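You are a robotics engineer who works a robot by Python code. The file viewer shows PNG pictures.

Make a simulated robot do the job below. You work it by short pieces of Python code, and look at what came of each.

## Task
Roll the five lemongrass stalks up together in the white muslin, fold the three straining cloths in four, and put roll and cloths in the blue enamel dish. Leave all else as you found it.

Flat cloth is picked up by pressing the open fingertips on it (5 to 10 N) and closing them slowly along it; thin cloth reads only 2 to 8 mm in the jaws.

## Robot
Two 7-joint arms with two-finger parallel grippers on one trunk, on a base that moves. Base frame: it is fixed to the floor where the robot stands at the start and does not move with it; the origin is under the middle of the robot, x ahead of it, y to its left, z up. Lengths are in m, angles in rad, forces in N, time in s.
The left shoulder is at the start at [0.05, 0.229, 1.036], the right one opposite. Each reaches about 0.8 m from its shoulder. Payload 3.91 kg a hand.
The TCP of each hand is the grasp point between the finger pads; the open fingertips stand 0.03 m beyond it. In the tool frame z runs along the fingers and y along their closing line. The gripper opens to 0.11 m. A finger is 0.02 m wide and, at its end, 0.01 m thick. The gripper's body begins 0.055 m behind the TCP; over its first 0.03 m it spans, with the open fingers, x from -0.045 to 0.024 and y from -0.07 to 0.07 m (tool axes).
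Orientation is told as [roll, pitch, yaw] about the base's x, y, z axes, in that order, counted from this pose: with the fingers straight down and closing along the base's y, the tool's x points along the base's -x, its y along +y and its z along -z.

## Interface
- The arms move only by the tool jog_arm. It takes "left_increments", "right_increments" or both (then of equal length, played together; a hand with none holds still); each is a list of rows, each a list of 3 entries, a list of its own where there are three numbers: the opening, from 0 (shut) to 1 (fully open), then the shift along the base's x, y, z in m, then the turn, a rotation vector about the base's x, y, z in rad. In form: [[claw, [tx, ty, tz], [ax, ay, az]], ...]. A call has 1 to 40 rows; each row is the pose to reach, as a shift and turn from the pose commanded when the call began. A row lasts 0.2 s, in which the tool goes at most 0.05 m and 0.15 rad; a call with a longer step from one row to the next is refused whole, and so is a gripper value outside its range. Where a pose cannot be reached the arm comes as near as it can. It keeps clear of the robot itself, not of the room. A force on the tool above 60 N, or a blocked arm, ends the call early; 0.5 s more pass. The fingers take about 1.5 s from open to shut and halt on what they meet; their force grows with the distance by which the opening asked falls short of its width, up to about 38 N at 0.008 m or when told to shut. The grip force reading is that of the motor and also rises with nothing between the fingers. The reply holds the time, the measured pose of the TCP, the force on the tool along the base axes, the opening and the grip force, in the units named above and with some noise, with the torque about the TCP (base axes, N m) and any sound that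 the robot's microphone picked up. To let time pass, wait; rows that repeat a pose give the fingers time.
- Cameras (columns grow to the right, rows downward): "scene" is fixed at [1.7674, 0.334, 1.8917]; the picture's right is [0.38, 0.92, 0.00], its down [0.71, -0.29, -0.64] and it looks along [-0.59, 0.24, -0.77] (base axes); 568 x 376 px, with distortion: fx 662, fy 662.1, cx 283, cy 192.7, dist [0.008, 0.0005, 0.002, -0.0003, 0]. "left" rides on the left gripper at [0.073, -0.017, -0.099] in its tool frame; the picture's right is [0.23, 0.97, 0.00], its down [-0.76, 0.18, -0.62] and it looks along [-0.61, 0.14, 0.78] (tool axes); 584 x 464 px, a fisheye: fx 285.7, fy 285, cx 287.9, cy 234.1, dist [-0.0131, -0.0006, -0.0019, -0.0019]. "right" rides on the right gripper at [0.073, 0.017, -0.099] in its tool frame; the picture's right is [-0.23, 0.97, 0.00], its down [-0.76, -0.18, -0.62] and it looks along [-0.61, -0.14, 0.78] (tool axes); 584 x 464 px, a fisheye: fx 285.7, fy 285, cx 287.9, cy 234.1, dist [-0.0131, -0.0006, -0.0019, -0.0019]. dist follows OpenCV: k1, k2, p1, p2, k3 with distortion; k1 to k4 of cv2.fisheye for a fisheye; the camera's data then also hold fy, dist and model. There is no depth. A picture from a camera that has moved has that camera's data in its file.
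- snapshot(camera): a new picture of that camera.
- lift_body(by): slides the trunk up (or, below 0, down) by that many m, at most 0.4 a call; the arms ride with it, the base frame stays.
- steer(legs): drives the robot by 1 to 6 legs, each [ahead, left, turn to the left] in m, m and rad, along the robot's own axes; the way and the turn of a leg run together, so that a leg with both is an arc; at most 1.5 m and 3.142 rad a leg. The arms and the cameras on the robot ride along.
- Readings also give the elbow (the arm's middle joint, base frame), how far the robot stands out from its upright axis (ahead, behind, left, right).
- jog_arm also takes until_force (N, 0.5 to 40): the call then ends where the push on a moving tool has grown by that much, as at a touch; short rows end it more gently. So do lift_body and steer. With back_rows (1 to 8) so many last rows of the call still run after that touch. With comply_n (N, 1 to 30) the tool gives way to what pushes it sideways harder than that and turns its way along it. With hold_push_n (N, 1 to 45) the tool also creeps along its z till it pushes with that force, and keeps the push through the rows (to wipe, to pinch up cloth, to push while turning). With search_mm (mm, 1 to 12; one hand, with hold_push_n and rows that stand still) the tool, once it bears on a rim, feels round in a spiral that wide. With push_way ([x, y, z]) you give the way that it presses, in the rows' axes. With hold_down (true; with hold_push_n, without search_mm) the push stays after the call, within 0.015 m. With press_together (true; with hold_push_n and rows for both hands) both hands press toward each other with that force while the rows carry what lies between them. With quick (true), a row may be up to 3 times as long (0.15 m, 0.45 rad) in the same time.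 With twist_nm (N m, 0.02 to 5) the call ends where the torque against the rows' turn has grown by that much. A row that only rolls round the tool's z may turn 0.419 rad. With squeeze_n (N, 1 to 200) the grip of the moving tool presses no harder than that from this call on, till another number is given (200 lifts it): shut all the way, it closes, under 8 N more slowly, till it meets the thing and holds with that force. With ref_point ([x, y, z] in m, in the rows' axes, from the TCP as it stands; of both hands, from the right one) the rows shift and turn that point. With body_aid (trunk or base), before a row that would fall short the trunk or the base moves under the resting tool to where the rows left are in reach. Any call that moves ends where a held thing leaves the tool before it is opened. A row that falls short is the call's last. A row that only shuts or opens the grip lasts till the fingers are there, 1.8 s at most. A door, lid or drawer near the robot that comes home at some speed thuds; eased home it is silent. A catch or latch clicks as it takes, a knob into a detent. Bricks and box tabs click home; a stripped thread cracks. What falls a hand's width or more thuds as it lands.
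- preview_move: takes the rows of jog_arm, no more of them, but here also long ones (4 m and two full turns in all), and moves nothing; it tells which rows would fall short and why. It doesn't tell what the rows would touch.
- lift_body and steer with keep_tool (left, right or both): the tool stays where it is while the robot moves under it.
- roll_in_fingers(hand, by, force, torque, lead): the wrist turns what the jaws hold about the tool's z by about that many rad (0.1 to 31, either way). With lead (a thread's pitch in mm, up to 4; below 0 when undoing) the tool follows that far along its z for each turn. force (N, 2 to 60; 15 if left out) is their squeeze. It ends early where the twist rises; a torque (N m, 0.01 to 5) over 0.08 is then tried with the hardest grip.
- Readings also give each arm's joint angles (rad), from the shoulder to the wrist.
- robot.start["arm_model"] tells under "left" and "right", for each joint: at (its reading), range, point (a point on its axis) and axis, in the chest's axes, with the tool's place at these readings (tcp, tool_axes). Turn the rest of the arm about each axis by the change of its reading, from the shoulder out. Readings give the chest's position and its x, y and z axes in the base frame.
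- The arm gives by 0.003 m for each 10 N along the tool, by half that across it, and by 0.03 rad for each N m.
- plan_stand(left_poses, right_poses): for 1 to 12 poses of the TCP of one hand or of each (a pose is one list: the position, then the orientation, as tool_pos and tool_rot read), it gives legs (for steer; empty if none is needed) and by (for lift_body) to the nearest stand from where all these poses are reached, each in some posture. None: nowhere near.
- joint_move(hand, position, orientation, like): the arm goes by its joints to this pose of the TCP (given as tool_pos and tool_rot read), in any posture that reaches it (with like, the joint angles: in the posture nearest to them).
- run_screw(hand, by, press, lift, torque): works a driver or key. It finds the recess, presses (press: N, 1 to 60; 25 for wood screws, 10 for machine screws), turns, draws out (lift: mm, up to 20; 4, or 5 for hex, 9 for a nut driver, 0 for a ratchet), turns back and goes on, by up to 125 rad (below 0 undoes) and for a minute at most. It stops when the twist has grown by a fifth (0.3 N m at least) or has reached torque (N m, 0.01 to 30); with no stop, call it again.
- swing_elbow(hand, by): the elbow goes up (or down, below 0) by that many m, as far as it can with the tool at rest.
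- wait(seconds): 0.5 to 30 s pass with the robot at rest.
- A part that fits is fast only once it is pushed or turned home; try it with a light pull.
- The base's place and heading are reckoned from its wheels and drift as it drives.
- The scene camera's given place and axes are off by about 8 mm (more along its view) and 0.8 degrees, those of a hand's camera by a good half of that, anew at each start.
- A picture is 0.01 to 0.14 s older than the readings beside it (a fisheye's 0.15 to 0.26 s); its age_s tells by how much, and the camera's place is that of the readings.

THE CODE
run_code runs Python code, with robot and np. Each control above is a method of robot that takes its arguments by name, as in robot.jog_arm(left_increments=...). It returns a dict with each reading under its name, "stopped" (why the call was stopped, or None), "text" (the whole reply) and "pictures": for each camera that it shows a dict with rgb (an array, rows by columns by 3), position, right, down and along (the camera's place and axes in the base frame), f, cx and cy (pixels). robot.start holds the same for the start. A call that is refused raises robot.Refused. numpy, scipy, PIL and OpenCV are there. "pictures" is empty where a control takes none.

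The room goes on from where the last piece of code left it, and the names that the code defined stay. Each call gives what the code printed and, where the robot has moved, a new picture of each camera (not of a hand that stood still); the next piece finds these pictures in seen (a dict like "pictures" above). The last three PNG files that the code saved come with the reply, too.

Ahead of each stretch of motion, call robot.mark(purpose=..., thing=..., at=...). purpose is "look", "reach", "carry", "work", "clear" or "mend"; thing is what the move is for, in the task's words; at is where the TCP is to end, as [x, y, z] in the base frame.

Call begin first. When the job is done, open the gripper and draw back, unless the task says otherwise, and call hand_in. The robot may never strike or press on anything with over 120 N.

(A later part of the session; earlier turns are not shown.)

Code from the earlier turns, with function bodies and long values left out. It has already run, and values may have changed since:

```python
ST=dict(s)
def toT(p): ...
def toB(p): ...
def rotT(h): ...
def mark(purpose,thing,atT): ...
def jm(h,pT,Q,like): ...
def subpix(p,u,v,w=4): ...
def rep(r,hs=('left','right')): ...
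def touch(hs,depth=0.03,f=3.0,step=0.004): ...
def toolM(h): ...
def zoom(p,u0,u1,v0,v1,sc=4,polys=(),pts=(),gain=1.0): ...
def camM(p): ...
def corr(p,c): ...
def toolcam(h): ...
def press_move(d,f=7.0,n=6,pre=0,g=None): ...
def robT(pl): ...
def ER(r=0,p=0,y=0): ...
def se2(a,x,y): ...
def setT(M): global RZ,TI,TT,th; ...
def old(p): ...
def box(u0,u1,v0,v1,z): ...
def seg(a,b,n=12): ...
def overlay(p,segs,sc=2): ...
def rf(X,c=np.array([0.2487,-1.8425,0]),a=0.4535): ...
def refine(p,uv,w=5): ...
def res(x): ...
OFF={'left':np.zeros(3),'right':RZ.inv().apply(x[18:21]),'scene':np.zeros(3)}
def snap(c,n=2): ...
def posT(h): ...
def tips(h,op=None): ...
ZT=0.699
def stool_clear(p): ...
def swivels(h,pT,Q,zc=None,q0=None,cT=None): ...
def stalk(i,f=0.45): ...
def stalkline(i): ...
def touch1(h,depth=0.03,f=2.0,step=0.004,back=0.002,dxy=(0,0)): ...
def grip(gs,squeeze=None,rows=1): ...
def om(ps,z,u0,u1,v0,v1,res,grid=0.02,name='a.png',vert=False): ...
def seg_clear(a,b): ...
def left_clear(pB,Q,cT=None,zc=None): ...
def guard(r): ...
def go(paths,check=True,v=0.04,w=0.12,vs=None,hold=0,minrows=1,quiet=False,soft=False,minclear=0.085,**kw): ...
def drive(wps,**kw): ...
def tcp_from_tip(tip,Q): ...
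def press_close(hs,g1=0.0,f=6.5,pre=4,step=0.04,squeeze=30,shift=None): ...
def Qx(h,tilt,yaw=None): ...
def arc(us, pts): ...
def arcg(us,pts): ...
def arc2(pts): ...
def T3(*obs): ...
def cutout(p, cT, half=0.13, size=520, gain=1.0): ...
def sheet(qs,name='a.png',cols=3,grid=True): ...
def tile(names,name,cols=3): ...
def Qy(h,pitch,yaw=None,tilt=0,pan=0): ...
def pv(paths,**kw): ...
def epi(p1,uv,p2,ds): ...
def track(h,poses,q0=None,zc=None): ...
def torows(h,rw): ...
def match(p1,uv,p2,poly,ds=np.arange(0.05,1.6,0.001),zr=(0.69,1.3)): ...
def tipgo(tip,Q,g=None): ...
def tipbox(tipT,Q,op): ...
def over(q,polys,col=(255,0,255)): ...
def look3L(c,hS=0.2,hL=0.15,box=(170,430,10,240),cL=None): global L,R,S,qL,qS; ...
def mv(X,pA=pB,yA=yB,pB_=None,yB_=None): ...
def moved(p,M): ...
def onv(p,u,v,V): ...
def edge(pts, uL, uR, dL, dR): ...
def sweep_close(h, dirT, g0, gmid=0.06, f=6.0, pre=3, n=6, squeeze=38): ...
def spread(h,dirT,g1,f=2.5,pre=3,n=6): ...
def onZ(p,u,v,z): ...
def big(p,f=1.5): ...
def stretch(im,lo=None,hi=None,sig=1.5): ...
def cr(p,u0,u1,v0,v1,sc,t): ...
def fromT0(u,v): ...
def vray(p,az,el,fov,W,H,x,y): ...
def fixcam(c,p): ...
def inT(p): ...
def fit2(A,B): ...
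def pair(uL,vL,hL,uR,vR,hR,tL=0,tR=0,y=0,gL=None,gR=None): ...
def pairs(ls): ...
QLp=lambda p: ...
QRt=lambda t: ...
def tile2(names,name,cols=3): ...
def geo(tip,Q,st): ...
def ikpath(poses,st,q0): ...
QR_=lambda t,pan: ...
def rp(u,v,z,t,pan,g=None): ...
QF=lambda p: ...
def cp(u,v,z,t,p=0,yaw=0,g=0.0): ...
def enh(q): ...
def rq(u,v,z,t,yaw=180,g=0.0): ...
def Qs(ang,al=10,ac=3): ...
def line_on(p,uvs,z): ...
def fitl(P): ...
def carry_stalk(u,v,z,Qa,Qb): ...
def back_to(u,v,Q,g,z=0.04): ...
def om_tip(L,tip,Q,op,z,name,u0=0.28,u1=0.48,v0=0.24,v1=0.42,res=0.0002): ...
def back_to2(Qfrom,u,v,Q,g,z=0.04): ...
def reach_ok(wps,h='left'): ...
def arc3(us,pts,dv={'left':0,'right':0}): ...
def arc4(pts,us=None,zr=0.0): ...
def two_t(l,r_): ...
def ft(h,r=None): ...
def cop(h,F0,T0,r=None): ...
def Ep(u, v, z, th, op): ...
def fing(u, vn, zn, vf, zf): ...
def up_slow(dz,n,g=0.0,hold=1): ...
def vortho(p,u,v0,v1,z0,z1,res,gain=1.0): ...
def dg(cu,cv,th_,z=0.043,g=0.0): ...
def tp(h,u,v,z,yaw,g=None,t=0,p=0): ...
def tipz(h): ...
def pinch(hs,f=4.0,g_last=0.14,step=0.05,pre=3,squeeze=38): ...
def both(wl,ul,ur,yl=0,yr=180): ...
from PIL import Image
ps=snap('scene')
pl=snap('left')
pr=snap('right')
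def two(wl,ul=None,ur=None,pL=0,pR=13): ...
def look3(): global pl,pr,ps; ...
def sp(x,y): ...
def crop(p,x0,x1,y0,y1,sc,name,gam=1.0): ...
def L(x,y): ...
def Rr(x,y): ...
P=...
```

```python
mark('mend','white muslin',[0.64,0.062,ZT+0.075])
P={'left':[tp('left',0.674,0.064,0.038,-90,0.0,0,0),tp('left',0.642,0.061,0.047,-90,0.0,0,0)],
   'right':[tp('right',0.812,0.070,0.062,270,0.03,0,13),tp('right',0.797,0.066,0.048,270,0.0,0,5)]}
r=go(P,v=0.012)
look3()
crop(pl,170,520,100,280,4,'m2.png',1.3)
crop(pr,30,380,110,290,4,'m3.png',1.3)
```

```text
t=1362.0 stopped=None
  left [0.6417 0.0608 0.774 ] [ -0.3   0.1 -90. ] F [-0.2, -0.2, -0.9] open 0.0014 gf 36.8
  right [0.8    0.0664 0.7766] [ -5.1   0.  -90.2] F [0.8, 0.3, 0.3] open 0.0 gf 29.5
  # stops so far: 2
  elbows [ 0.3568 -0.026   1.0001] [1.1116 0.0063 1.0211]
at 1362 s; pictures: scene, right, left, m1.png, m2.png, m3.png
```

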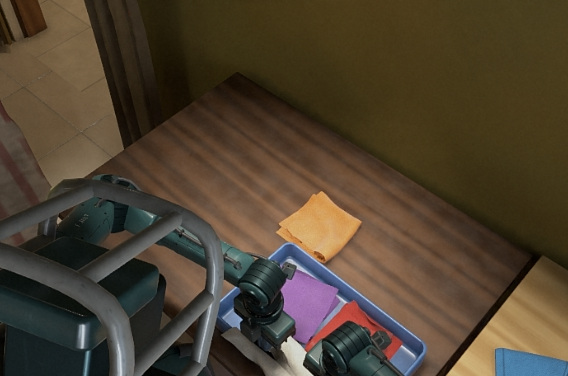

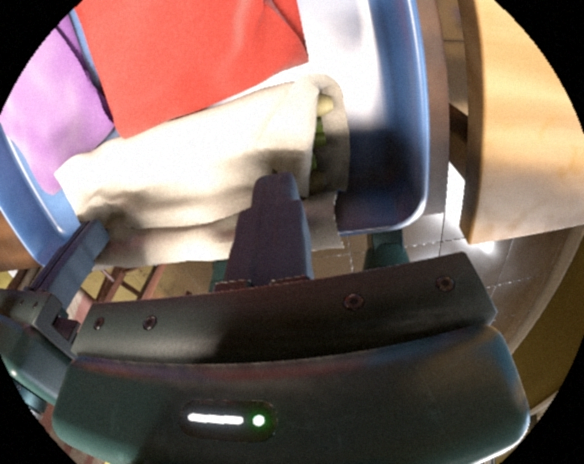

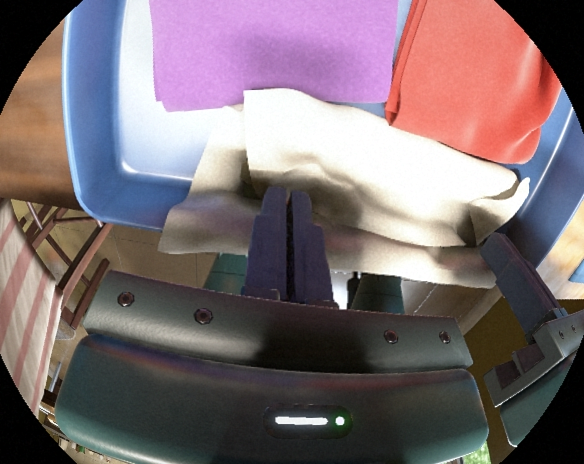

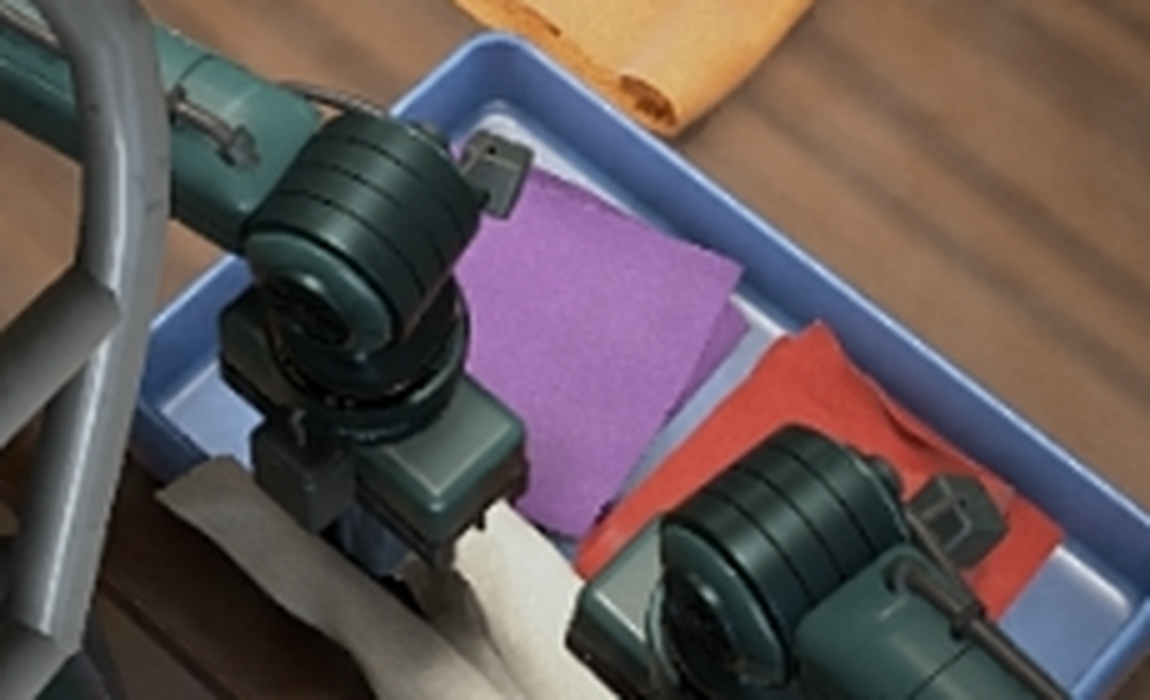

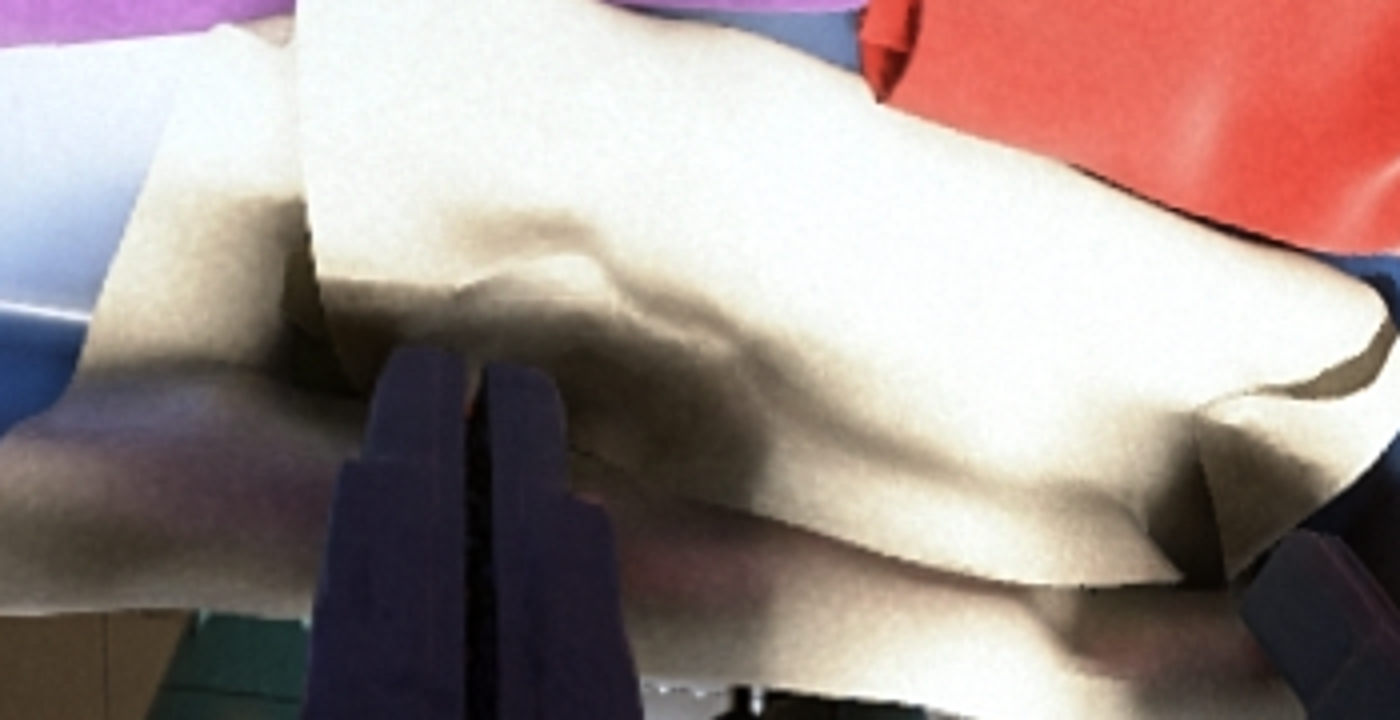

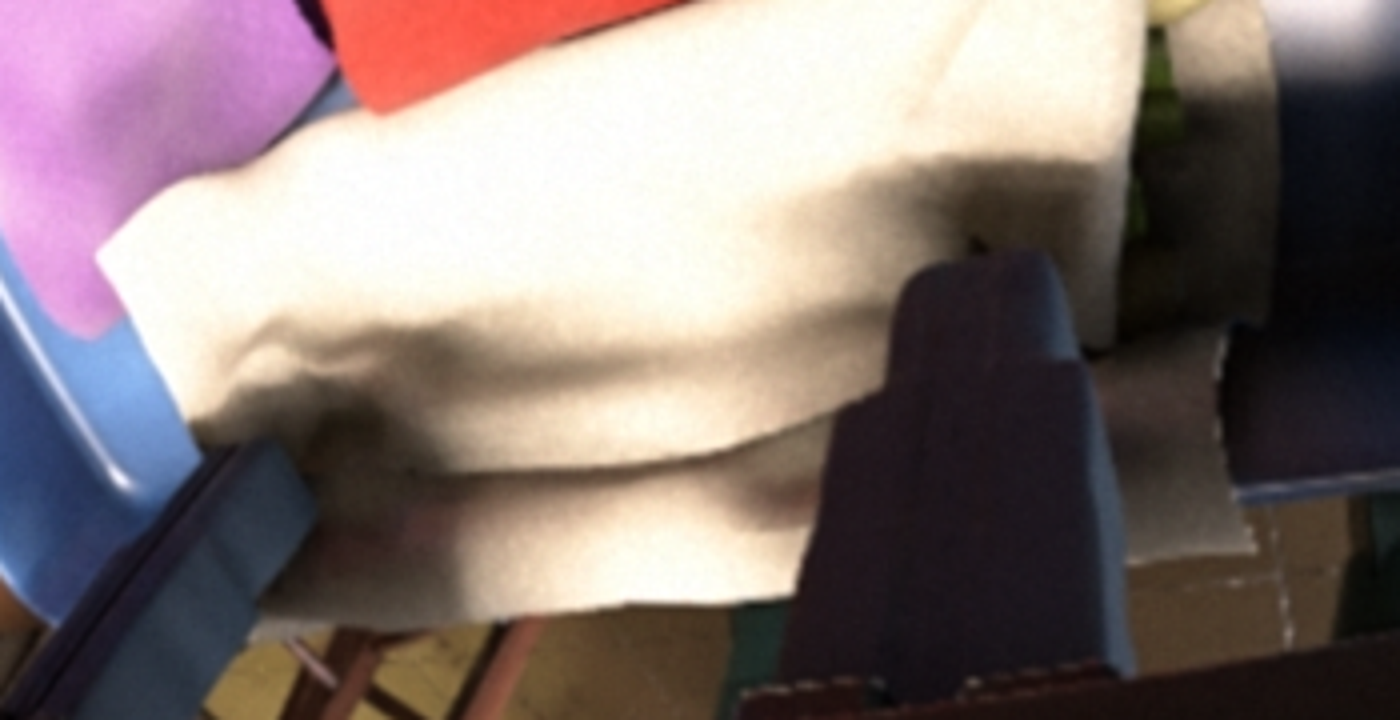

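```python
r=touch1('right',depth=0.03,f=2.0,step=0.004,back=0.0005); print(tipz('right'))
mark('mend','white muslin',[0.608,0.06,ZT+0.068])
r=go({'left':[tp('left',0.610,0.060,0.040,-90,0.0,0,0)]},v=0.008,soft=True,until_force=2.5)
look3()
crop(pl,200,550,100,280,4,'m2.png',1.3)
crop(pr,30,380,110,290,4,'m3.png',1.3)
```

```text
t=1364.4 stopped=stopped in row 9 (right hand): the force on the tool changed by as much as was asked; the commanded pose now lies on the row's line, as far along as the tool got
  right [0.7989 0.0665 0.7485] [ -5.1   0.  -90.2] F [0.7, 0.6, 1.7] open 0.0 gf 29.4
  # stops so far: 2
  # stopped in row 9 (right hand): the force on the tool changed by as much as was asked; the commanded pose now lies on the row's line, as far along as the tool got
0.019472848894019124
t=1366.2 stopped=None
  left [0.6103 0.0596 0.7695] [ -0.3   0.1 -90. ] F [0.1, 0.2, -0.8] open 0.0014 gf 36.4
  # stops so far: 2
  elbows [ 0.3321 -0.0413  1.007 ] [1.1072 0.002  1.008 ]
at 1366 s; pictures: scene, right, left, m1.png, m2.png, m3.png
```

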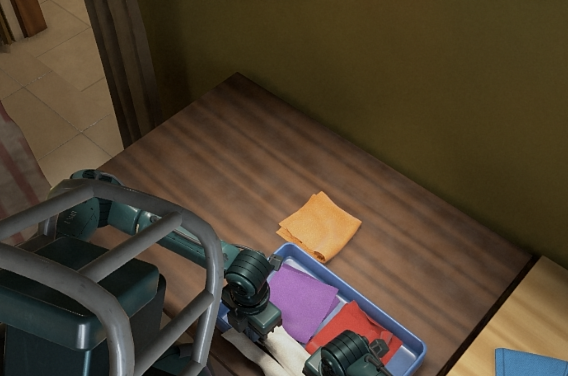

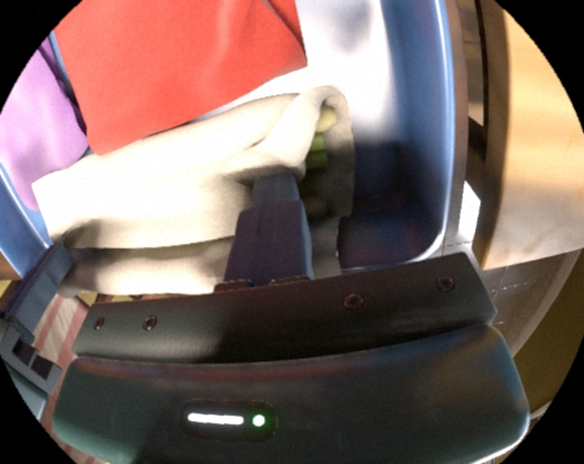

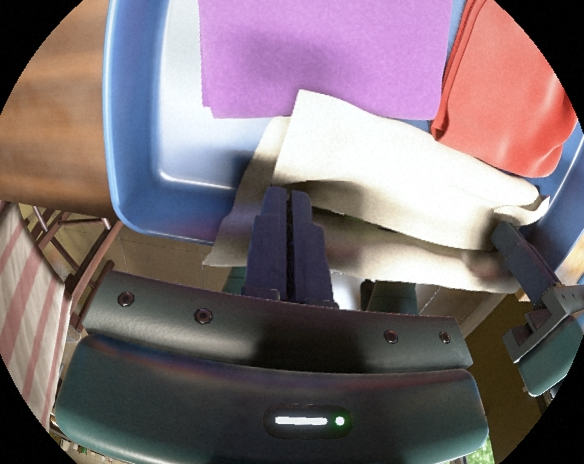

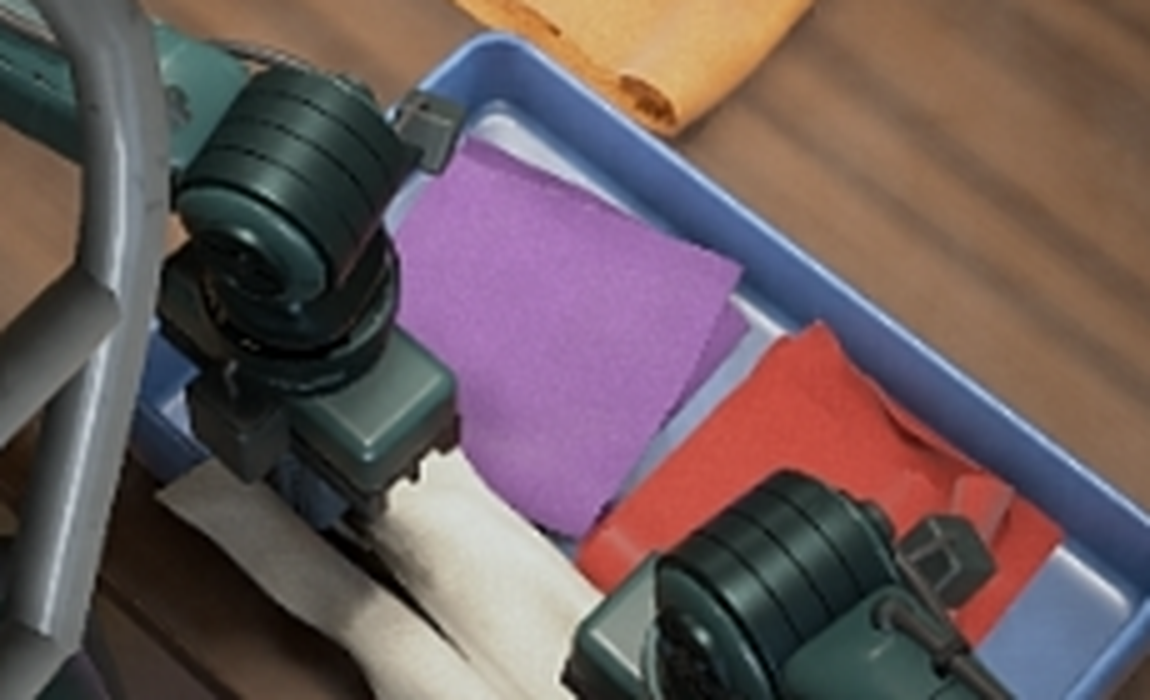

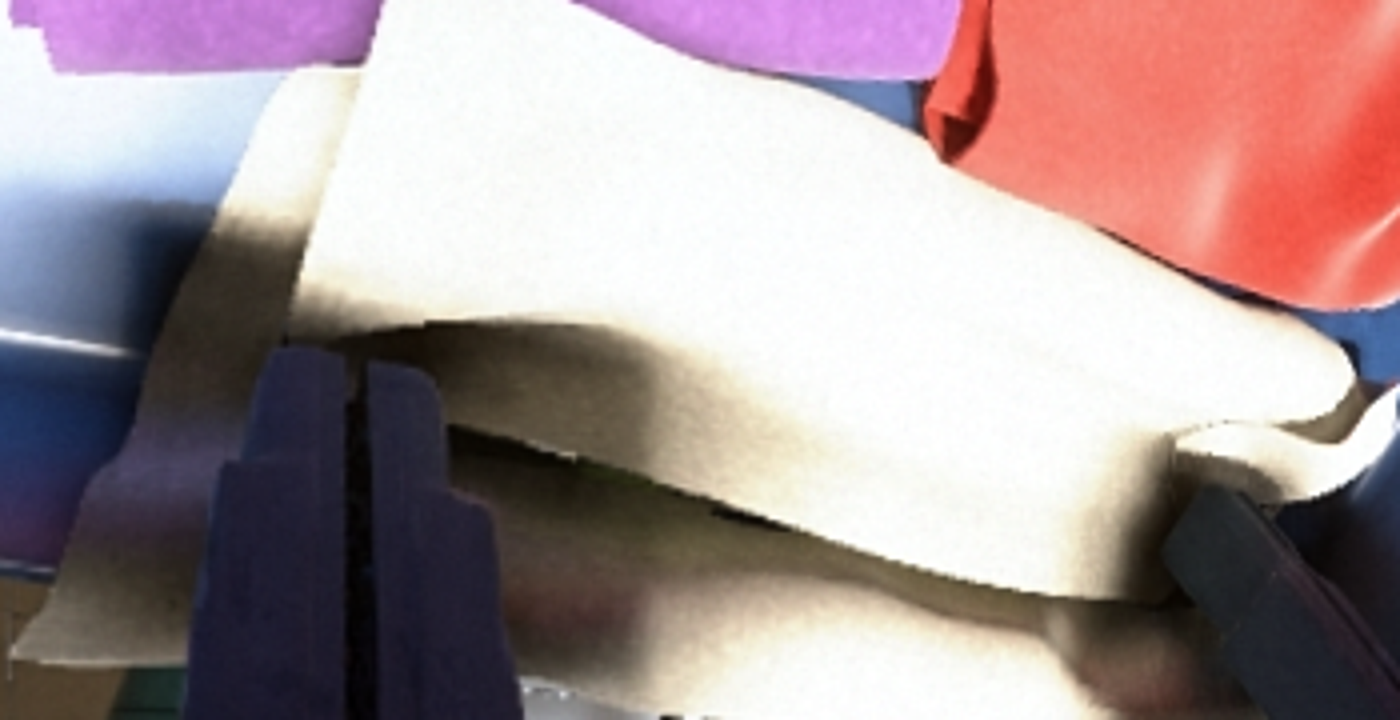

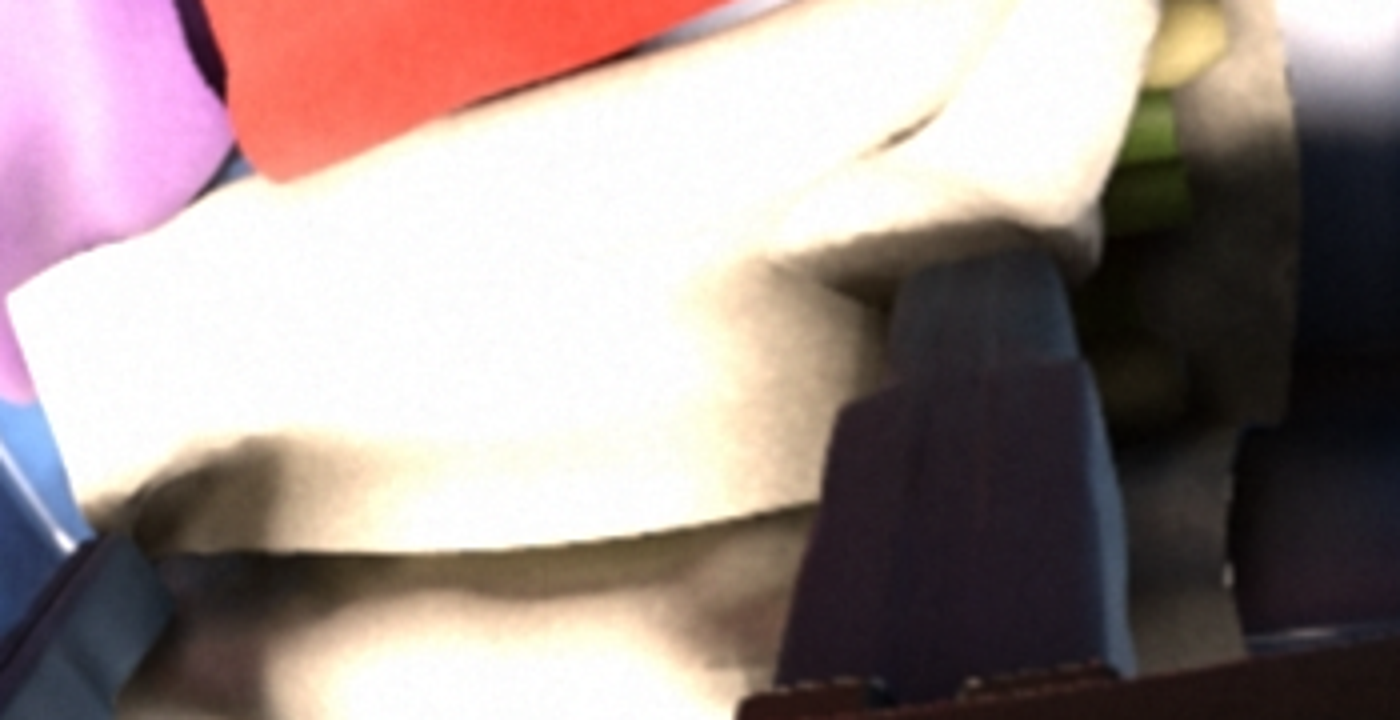

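```python
om([pl,pr],0.026+ZT,0.54,0.86,0.01,0.15,0.00028,0.02,'m1.png',vert=True)
import os
for f in ('m2.png','m3.png'):
    pass
def L(x,y): return (pl,200+x/4-.5,100+y/4-.5)
def Rr(x,y): return (pr,30+x/4-.5,110+y/4-.5)
for k,(a,b) in {'far-left bulge':((395,-40),(8,298))}.items():
    X,e=T3(L(*a),Rr(*b)); print(k,X[:2],round(X[2]-ZT,4),e)
# edge: intersect rays of the left camera with the plane swept by the right camera's view of the edge
Er=[Rr(x,y) for x,y in [(180,552),(300,553),(420,553),(540,545),(660,527),(780,507),(820,500)]]
for x,y in [(500,435),(650,480),(800,525),(950,578),(1080,600)]:
    best=None
    for i in range(len(Er)-1):
        for s in np.linspace(0,1,21):
            b=(pr,Er[i][1]*(1-s)+Er[i+1][1]*s,Er[i][2]*(1-s)+Er[i+1][2]*s)
            X,e=T3(L(x,y),b)
            if 0.005<X[2]-ZT<0.07 and (best is None or e[0]<best[1][0]): best=(X,e)
    print(best)
```

```text
far-left bulge [0.6048 0.1188] 0.0182 [0.0017 0.0017]
(array([0.6344, 0.0595, 0.7318]), array([0.0006, 0.0006]))
(array([0.6564, 0.0611, 0.7373]), array([0., 0.]))
(array([0.6816, 0.0605, 0.7401]), array([0., 0.]))
(array([0.7158, 0.0554, 0.7381]), array([0., 0.]))
(array([0.7339, 0.0643, 0.75  ]), array([0., 0.]))
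at 1366 s; pictures: m1.png
```

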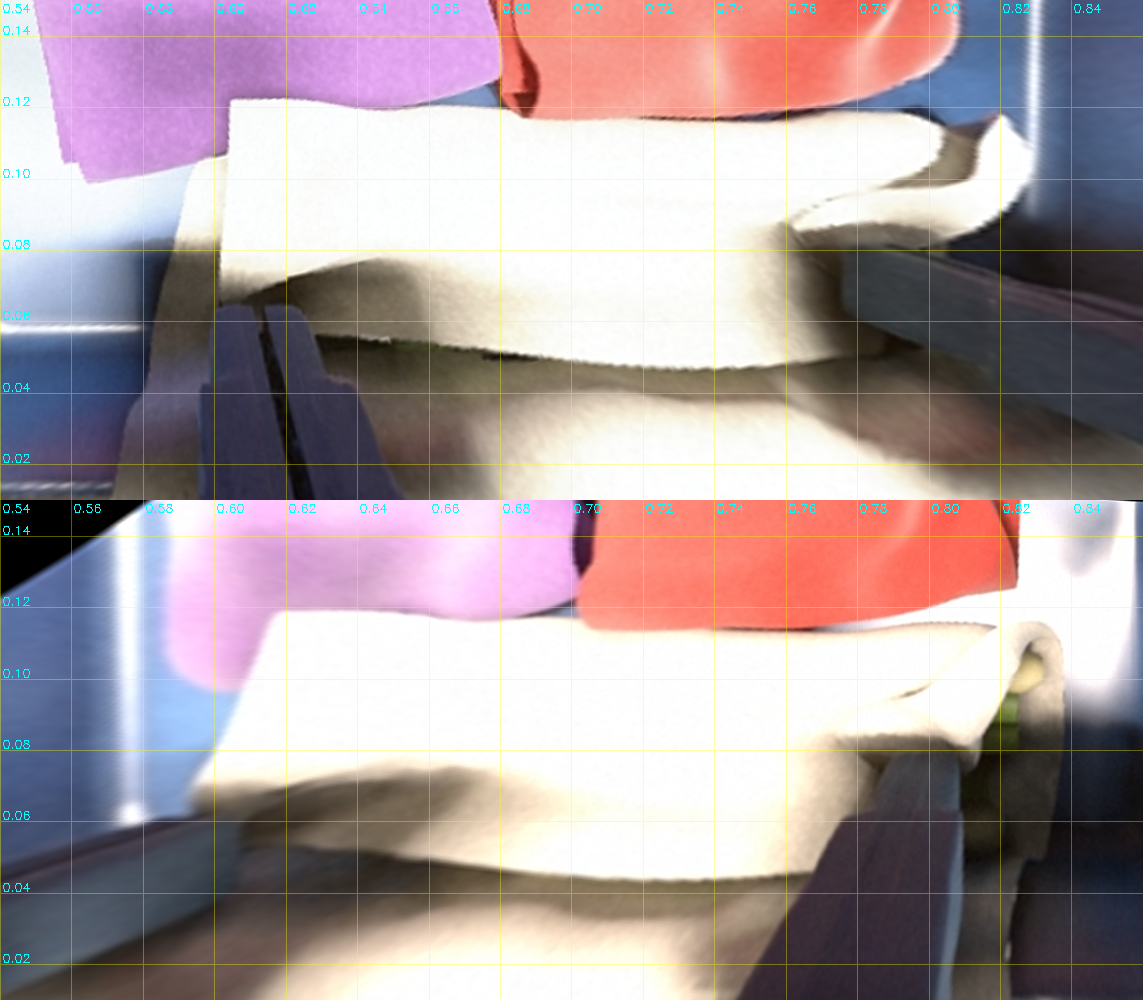

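```python
mark('work','white muslin',[0.611,0.059,ZT+0.055])
r=go({'left':[tp('left',0.611,0.059,0.026,-90,0.0,0,0)]},v=0.008,soft=True,until_force=2.5)
mark('clear','white muslin',[0.60,0.06,ZT+0.13])
r=go({'left':[tp('left',0.607,0.059,0.027,-90,0.10,0,0)]},v=0.004,minrows=2,squeeze_n=200,quiet=True)
P={'left':[tp('left',0.603,0.060,0.050,-90,0.14,0,0),tp('left',0.598,0.058,0.095,-90,0.22,5,0)],
   'right':[tp('right',0.798,0.066,0.045,270,0.0,0,5),tp('right',0.812,0.060,0.09,270,0.22,5,3)]}
r=go(P,v=0.02)
look3()
om([pl,pr],0.026+ZT,0.54,0.86,-0.02,0.15,0.0003,0.02,'m1.png',vert=True)
```

```text
t=1367.2 stopped=None
  left [0.611  0.0593 0.754 ] [ -0.   -0.3 -90. ] F [-0.3, -0.2, -0.5] open 0.0014 gf 36.3
  # stops so far: 2
  elbows [ 0.3341 -0.0438  1.0009] [1.1072 0.002  1.008 ]
t=1369.3 stopped=None
  left [0.5976 0.0557 0.8244] [ -0.2   5.2 -89.6] F [-0.5, -0.2, -0.8] open 0.023 gf 0.1
  right [0.8135 0.0582 0.8185] [ -3.1   4.8 -89.9] F [0.8, -0.4, 0.4] open 0.0238 gf 0.0
  # stops so far: 2
  elbows [ 0.3111 -0.0482  1.031 ] [1.1255 0.0072 1.0409]
at 1369 s; pictures: scene, right, left, m2.png, m3.png, m1.png
```

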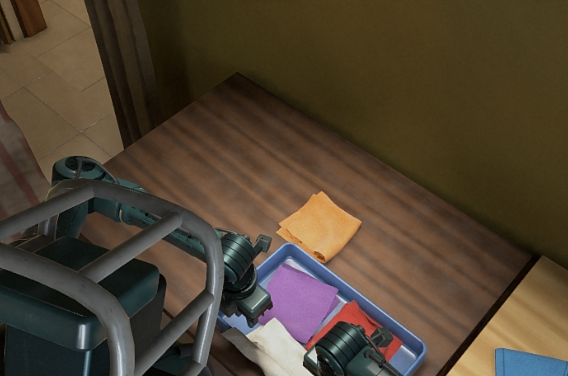

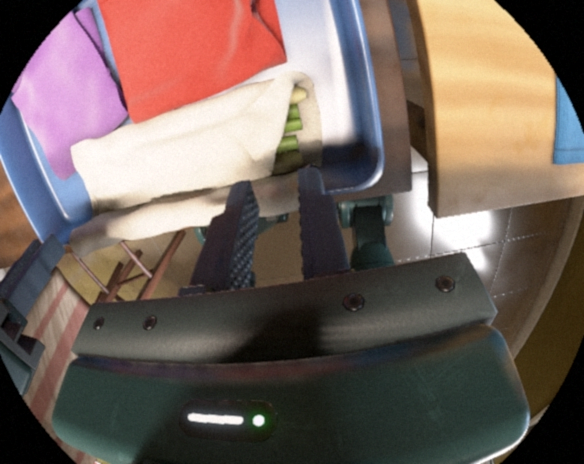

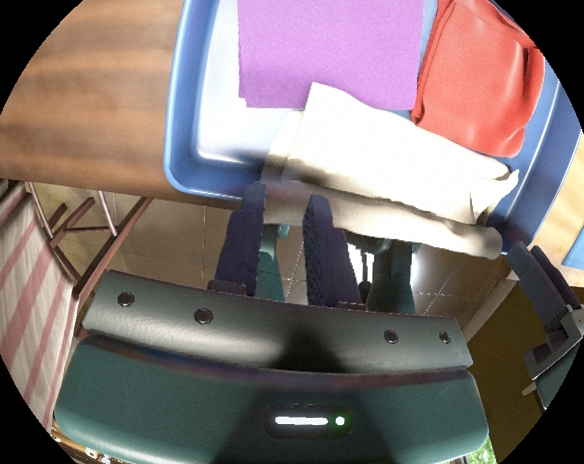

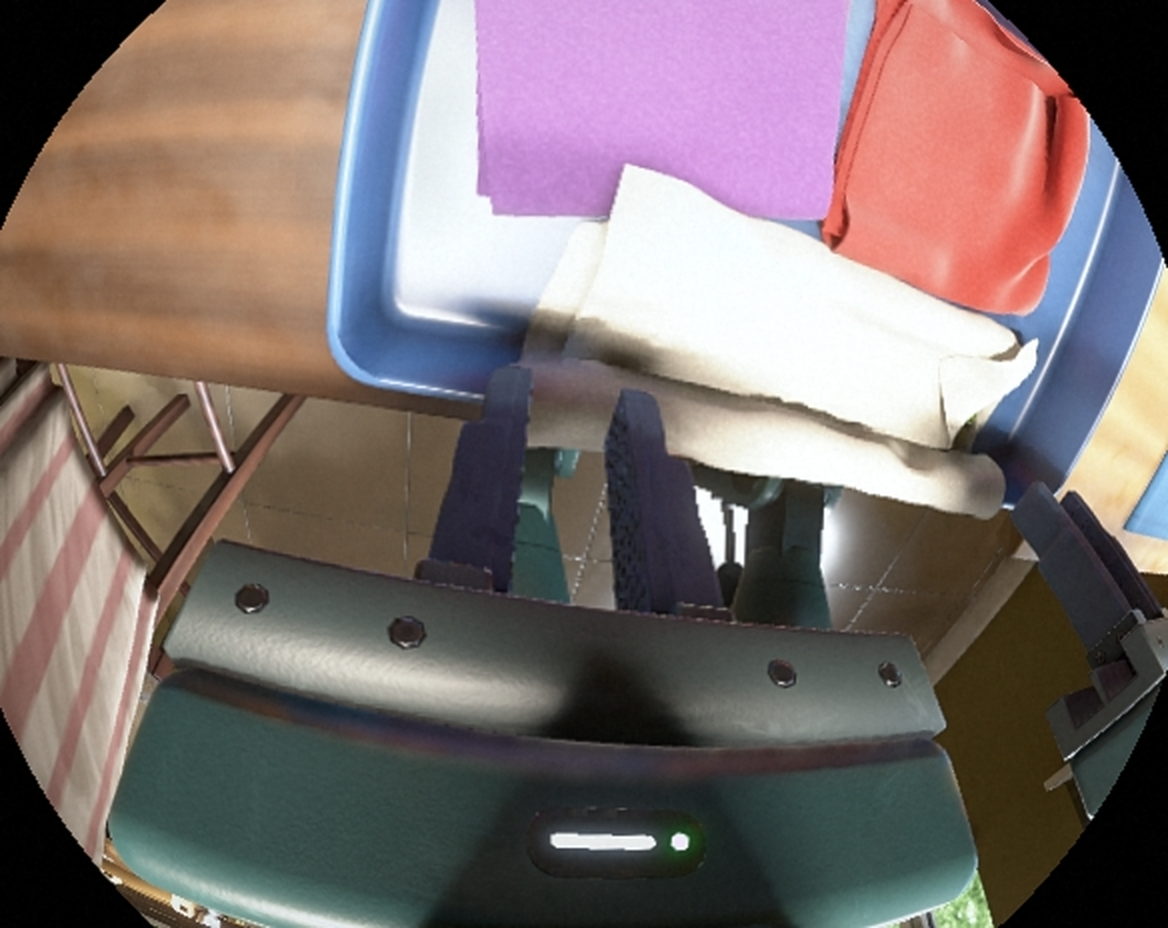

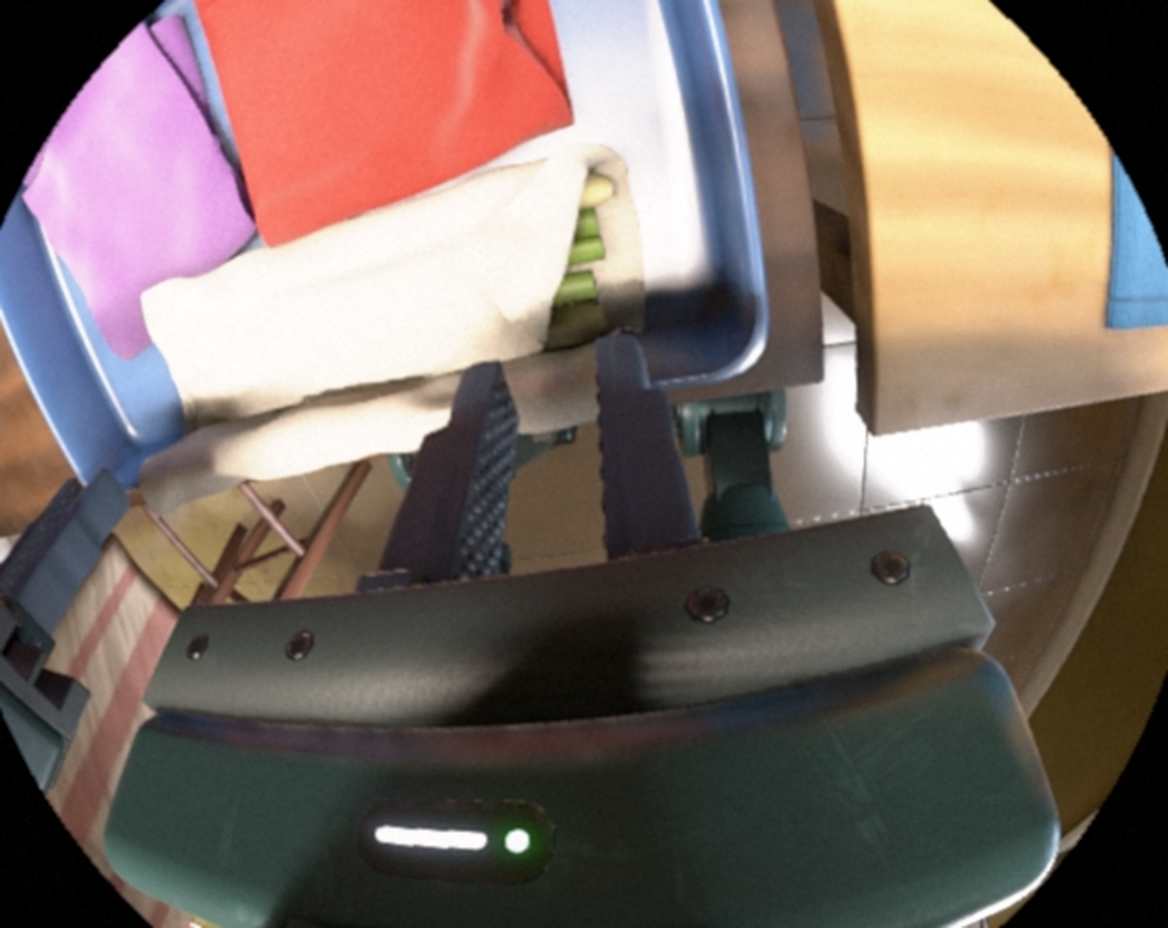

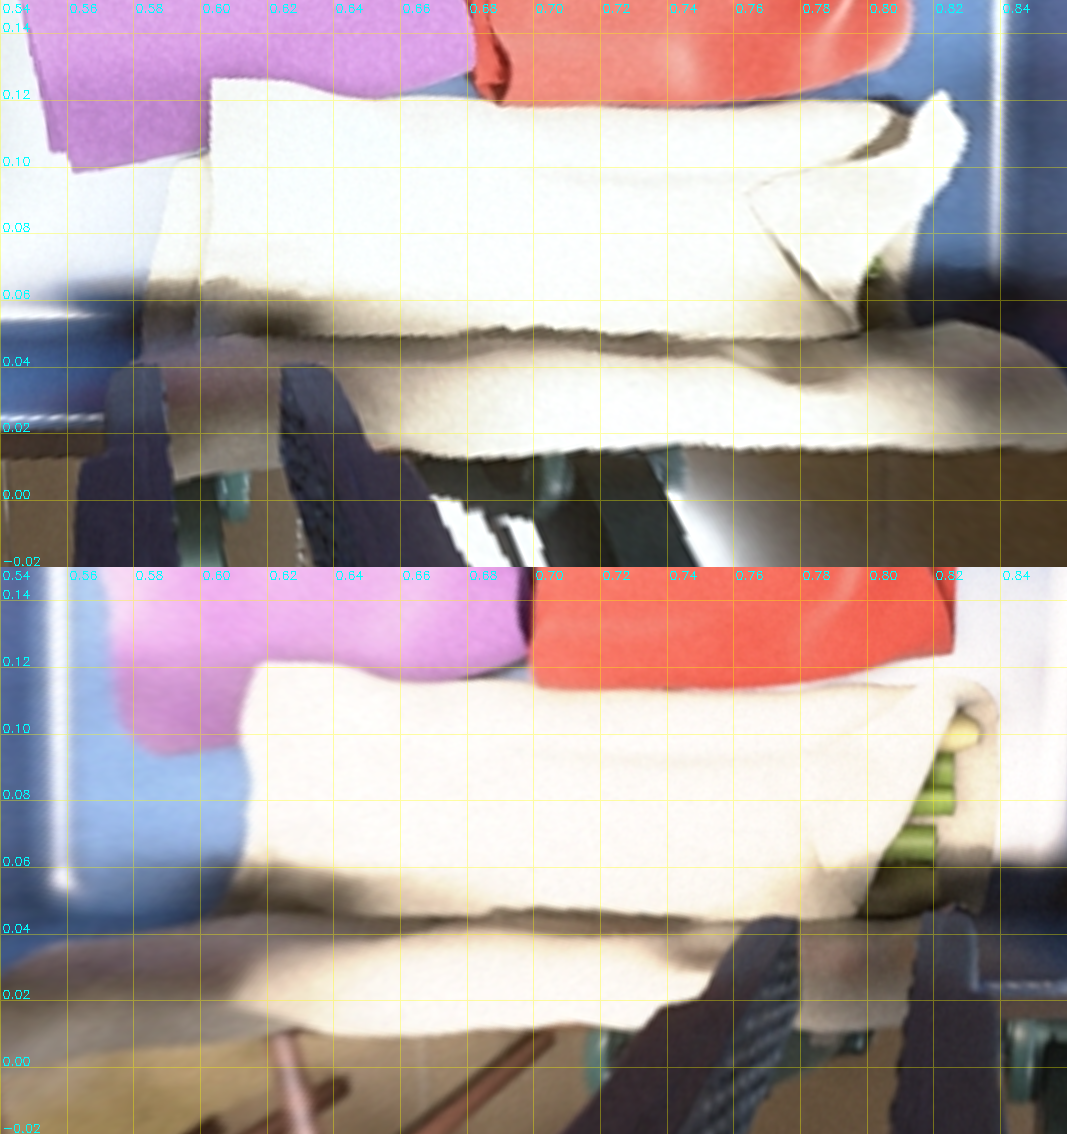

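```python
ps=snap('scene',4)
Image.fromarray(np.clip((ps['rgb'][306:376,200:300]/255.)**0.7*255*1.2,0,255).astype(np.uint8)).resize((1200,840),Image.BICUBIC).save('m1.png')
crop(pr,40,200,180,280,7,'m2.png',0.8)
crop(pl,380,540,190,290,7,'m3.png',0.8)
print(toT(ps['position']),toT(pl['position']),toT(pr['position']))
```

```text
[ 1.0768 -0.3327  1.8853] [0.5807 0.1286 0.9322] [0.8407 0.1216 0.9197]
at 1369 s; pictures: m1.png, m2.png, m3.png
```

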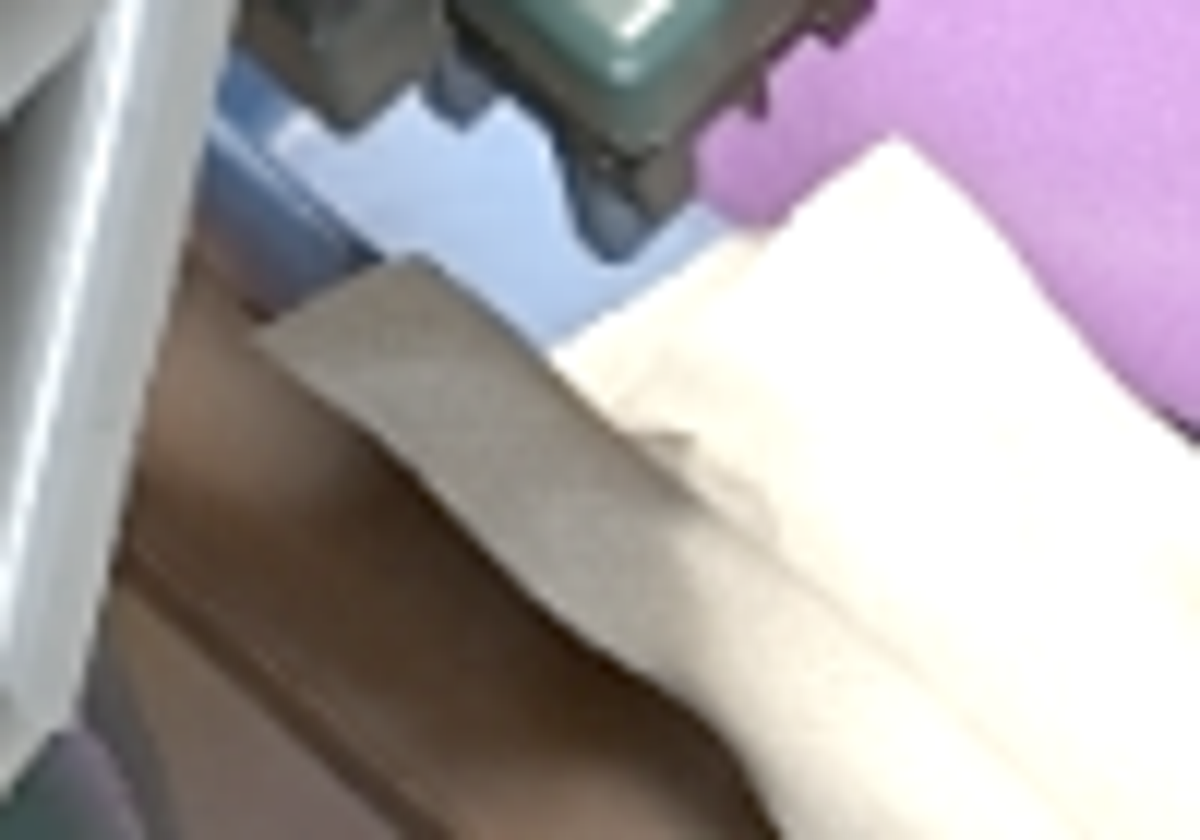

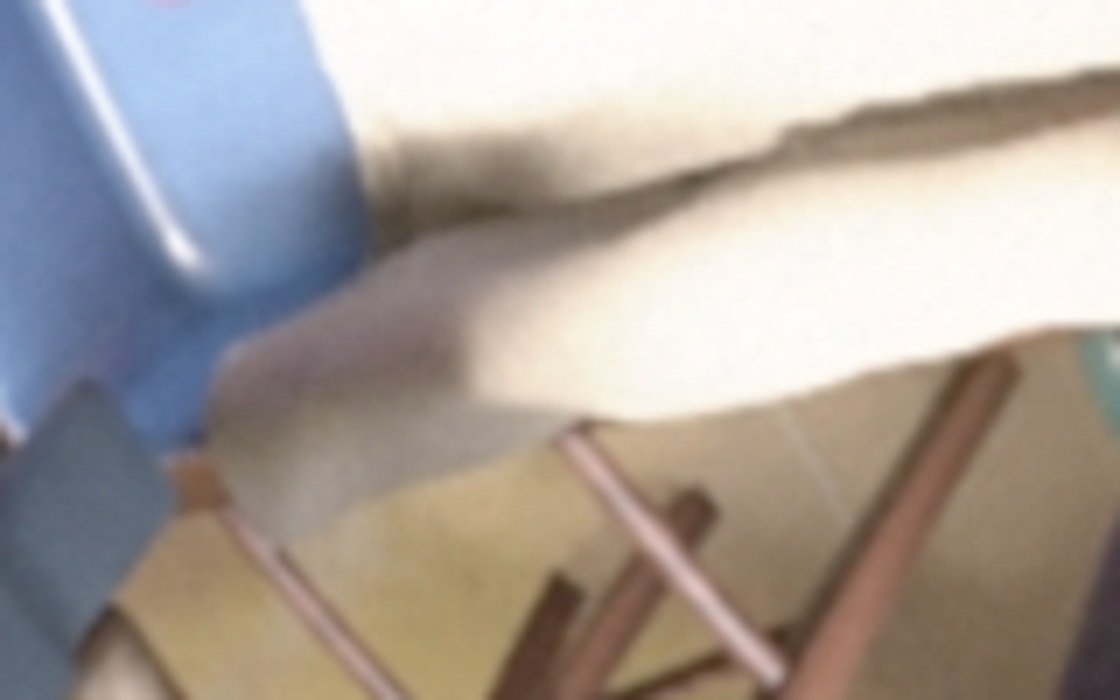

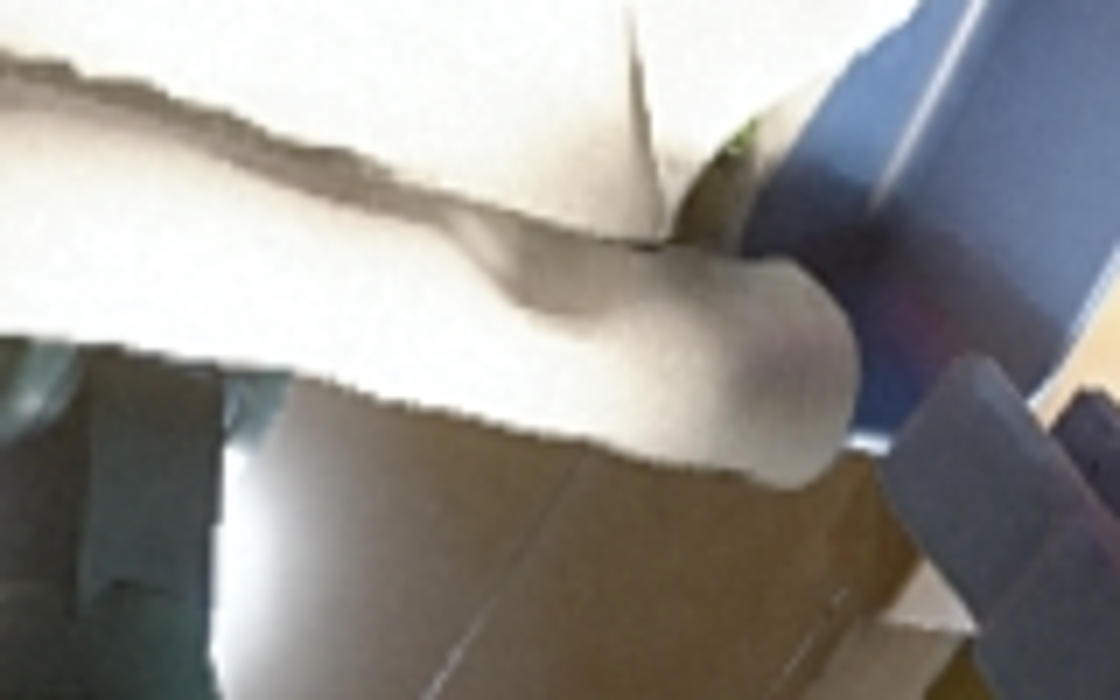

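```python
X,e=T3((ps,221-.5,334.5-.5),(pr,79.3-.5,259-.5)); print(X[:2],X[2]-ZT,e)
X,e=T3((ps,200+410/12-.5,306+258/12-.5),(pr,40+225/7-.5,180+360/7-.5)); print('crest',X[:2],X[2]-ZT,e)
def pg(wl,ul,ur):
    return {'left':[tp('left',ul,v,z+0.005,0,g,t) for v,z,t,g in wl],'right':[tp('right',ur,v,z,180,g,t) for v,z,t,g in wl]}
for th in (55,70,85):
    P={'left':[tp('left',0.598,0.03,0.11,-45,0.25,th/2),tp('left',0.598,-0.005,0.075,0,0.25,th),tp('left',0.598,0.025,0.058,0,0.25,th)],
       'right':[tp('right',0.812,0.03,0.105,225,0.25,th/2),tp('right',0.812,-0.005,0.07,180,0.25,th),tp('right',0.812,0.025,0.053,180,0.25,th)]}
    print(th); pv(P)
```

```text
[0.5747 0.0144] 0.05259981805884628 [0.001 0.001]
crest [0.5785 0.0442] 0.04399104504218365 [0.0014 0.0014]
55
17 rows; clear 0.09671142378118491 | left hand would fall short: row 10, 11, 14, 15, 16, 17 (row 10: joint 4 at its end (1 is at the shoulder); short by 0.005 m and 0.052 rad; another posture of the arm reaches the last pose; with body_aid the robot looks for a place from which the rows are in reach)
right hand would fall short: row 14, 15, 16 (row 14: the arm would meet the robot's body; short by 0.004 m and 0.052 rad; another posture of the arm reaches the last pose; with body_aid the robot looks for a place from which the rows are in reach)
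70
18 rows; clear 0.09873613824491223 | left hand would fall short: row 9, 10, 13, 14, 15, 16, 17, 18 (row 9: joint 4 at its end (1 is at the shoulder); short by 0.006 m and 0.105 rad; no clear posture reaches the last pose from here; it does with the base -0.071 m ahead and 0.071 to the left; it does with the tool turned by [0.052, -0.07, -0.244] rad about the base axes; with body_aid the robot looks for a place from which the rows are in reach)
right hand would fall short: row 13, 14, 15, 16, 17, 18 (row 13: the arm would meet the robot's body; short by 0.006 m and 0.087 rad; no clear posture reaches the last pose from here; it do
85
20 rows; clear 0.09506829810368966 | left hand would fall short: row 9, 13, 14, 15, 16, 17, 18, 19, 20 (row 9: joint 4 at its end (1 is at the shoulder); short by 0.005 m and 0.052 rad; no clear posture reaches the last pose from here; it does with the base -0.071 m ahead and 0.071 to the left; it does with the tool turned by [0.017, -0.017, -0.262] rad about the base axes; with body_aid the robot looks for a place from which the rows are in reach)
right hand would fall short: row 13, 14, 15, 16, 17, 18, 19, 20 (row 13: the arm would meet the robot's body; short by 0.008 m and 0.122 rad; no clear posture reaches the last pose fro
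at 1369 s; pictures: scene
```

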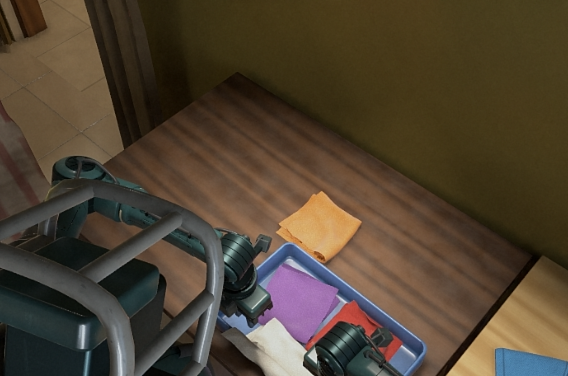

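```python
def pose(h,wp):
    p=toB(np.array(wp[0],float)+OFF[h]); e=wp[1].as_euler('xyz')
    return [float(x) for x in p]+[float(x) for x in e]
print(pose('left',tp('left',0.598,0.058,0.095,-90,0.22,5,0)),ST['left_tool_pos'],ST['left_tool_rot'])
for th in (50,65,80):
    wl=[(0.005,0.066,th,0),(0.028,0.056,th,0),(0.07,0.10,10,0),(0.135,0.03,-28,0)]
    Pp=pg(wl,0.592,0.815)
    o=robot.plan_stand(left_poses=[pose('left',w) for w in Pp['left']],right_poses=[pose('right',w) for w in Pp['right']])
    print(th,o.get('legs'),o.get('by'),o['text'][:300])
```

```text
[0.8189422401136893, 0.4030978463872167, 0.8238858409427523, -5.551115123125783e-17, 0.08726646259971638, -0.9452996650961267] [0.8184, 0.4031, 0.8244] [-0.003, 0.091, -0.939]
50 None None legs: None
by: None
65 None None legs: None
by: None
80 None None legs: None
by: None
at 1369 s; pictures: scene
```

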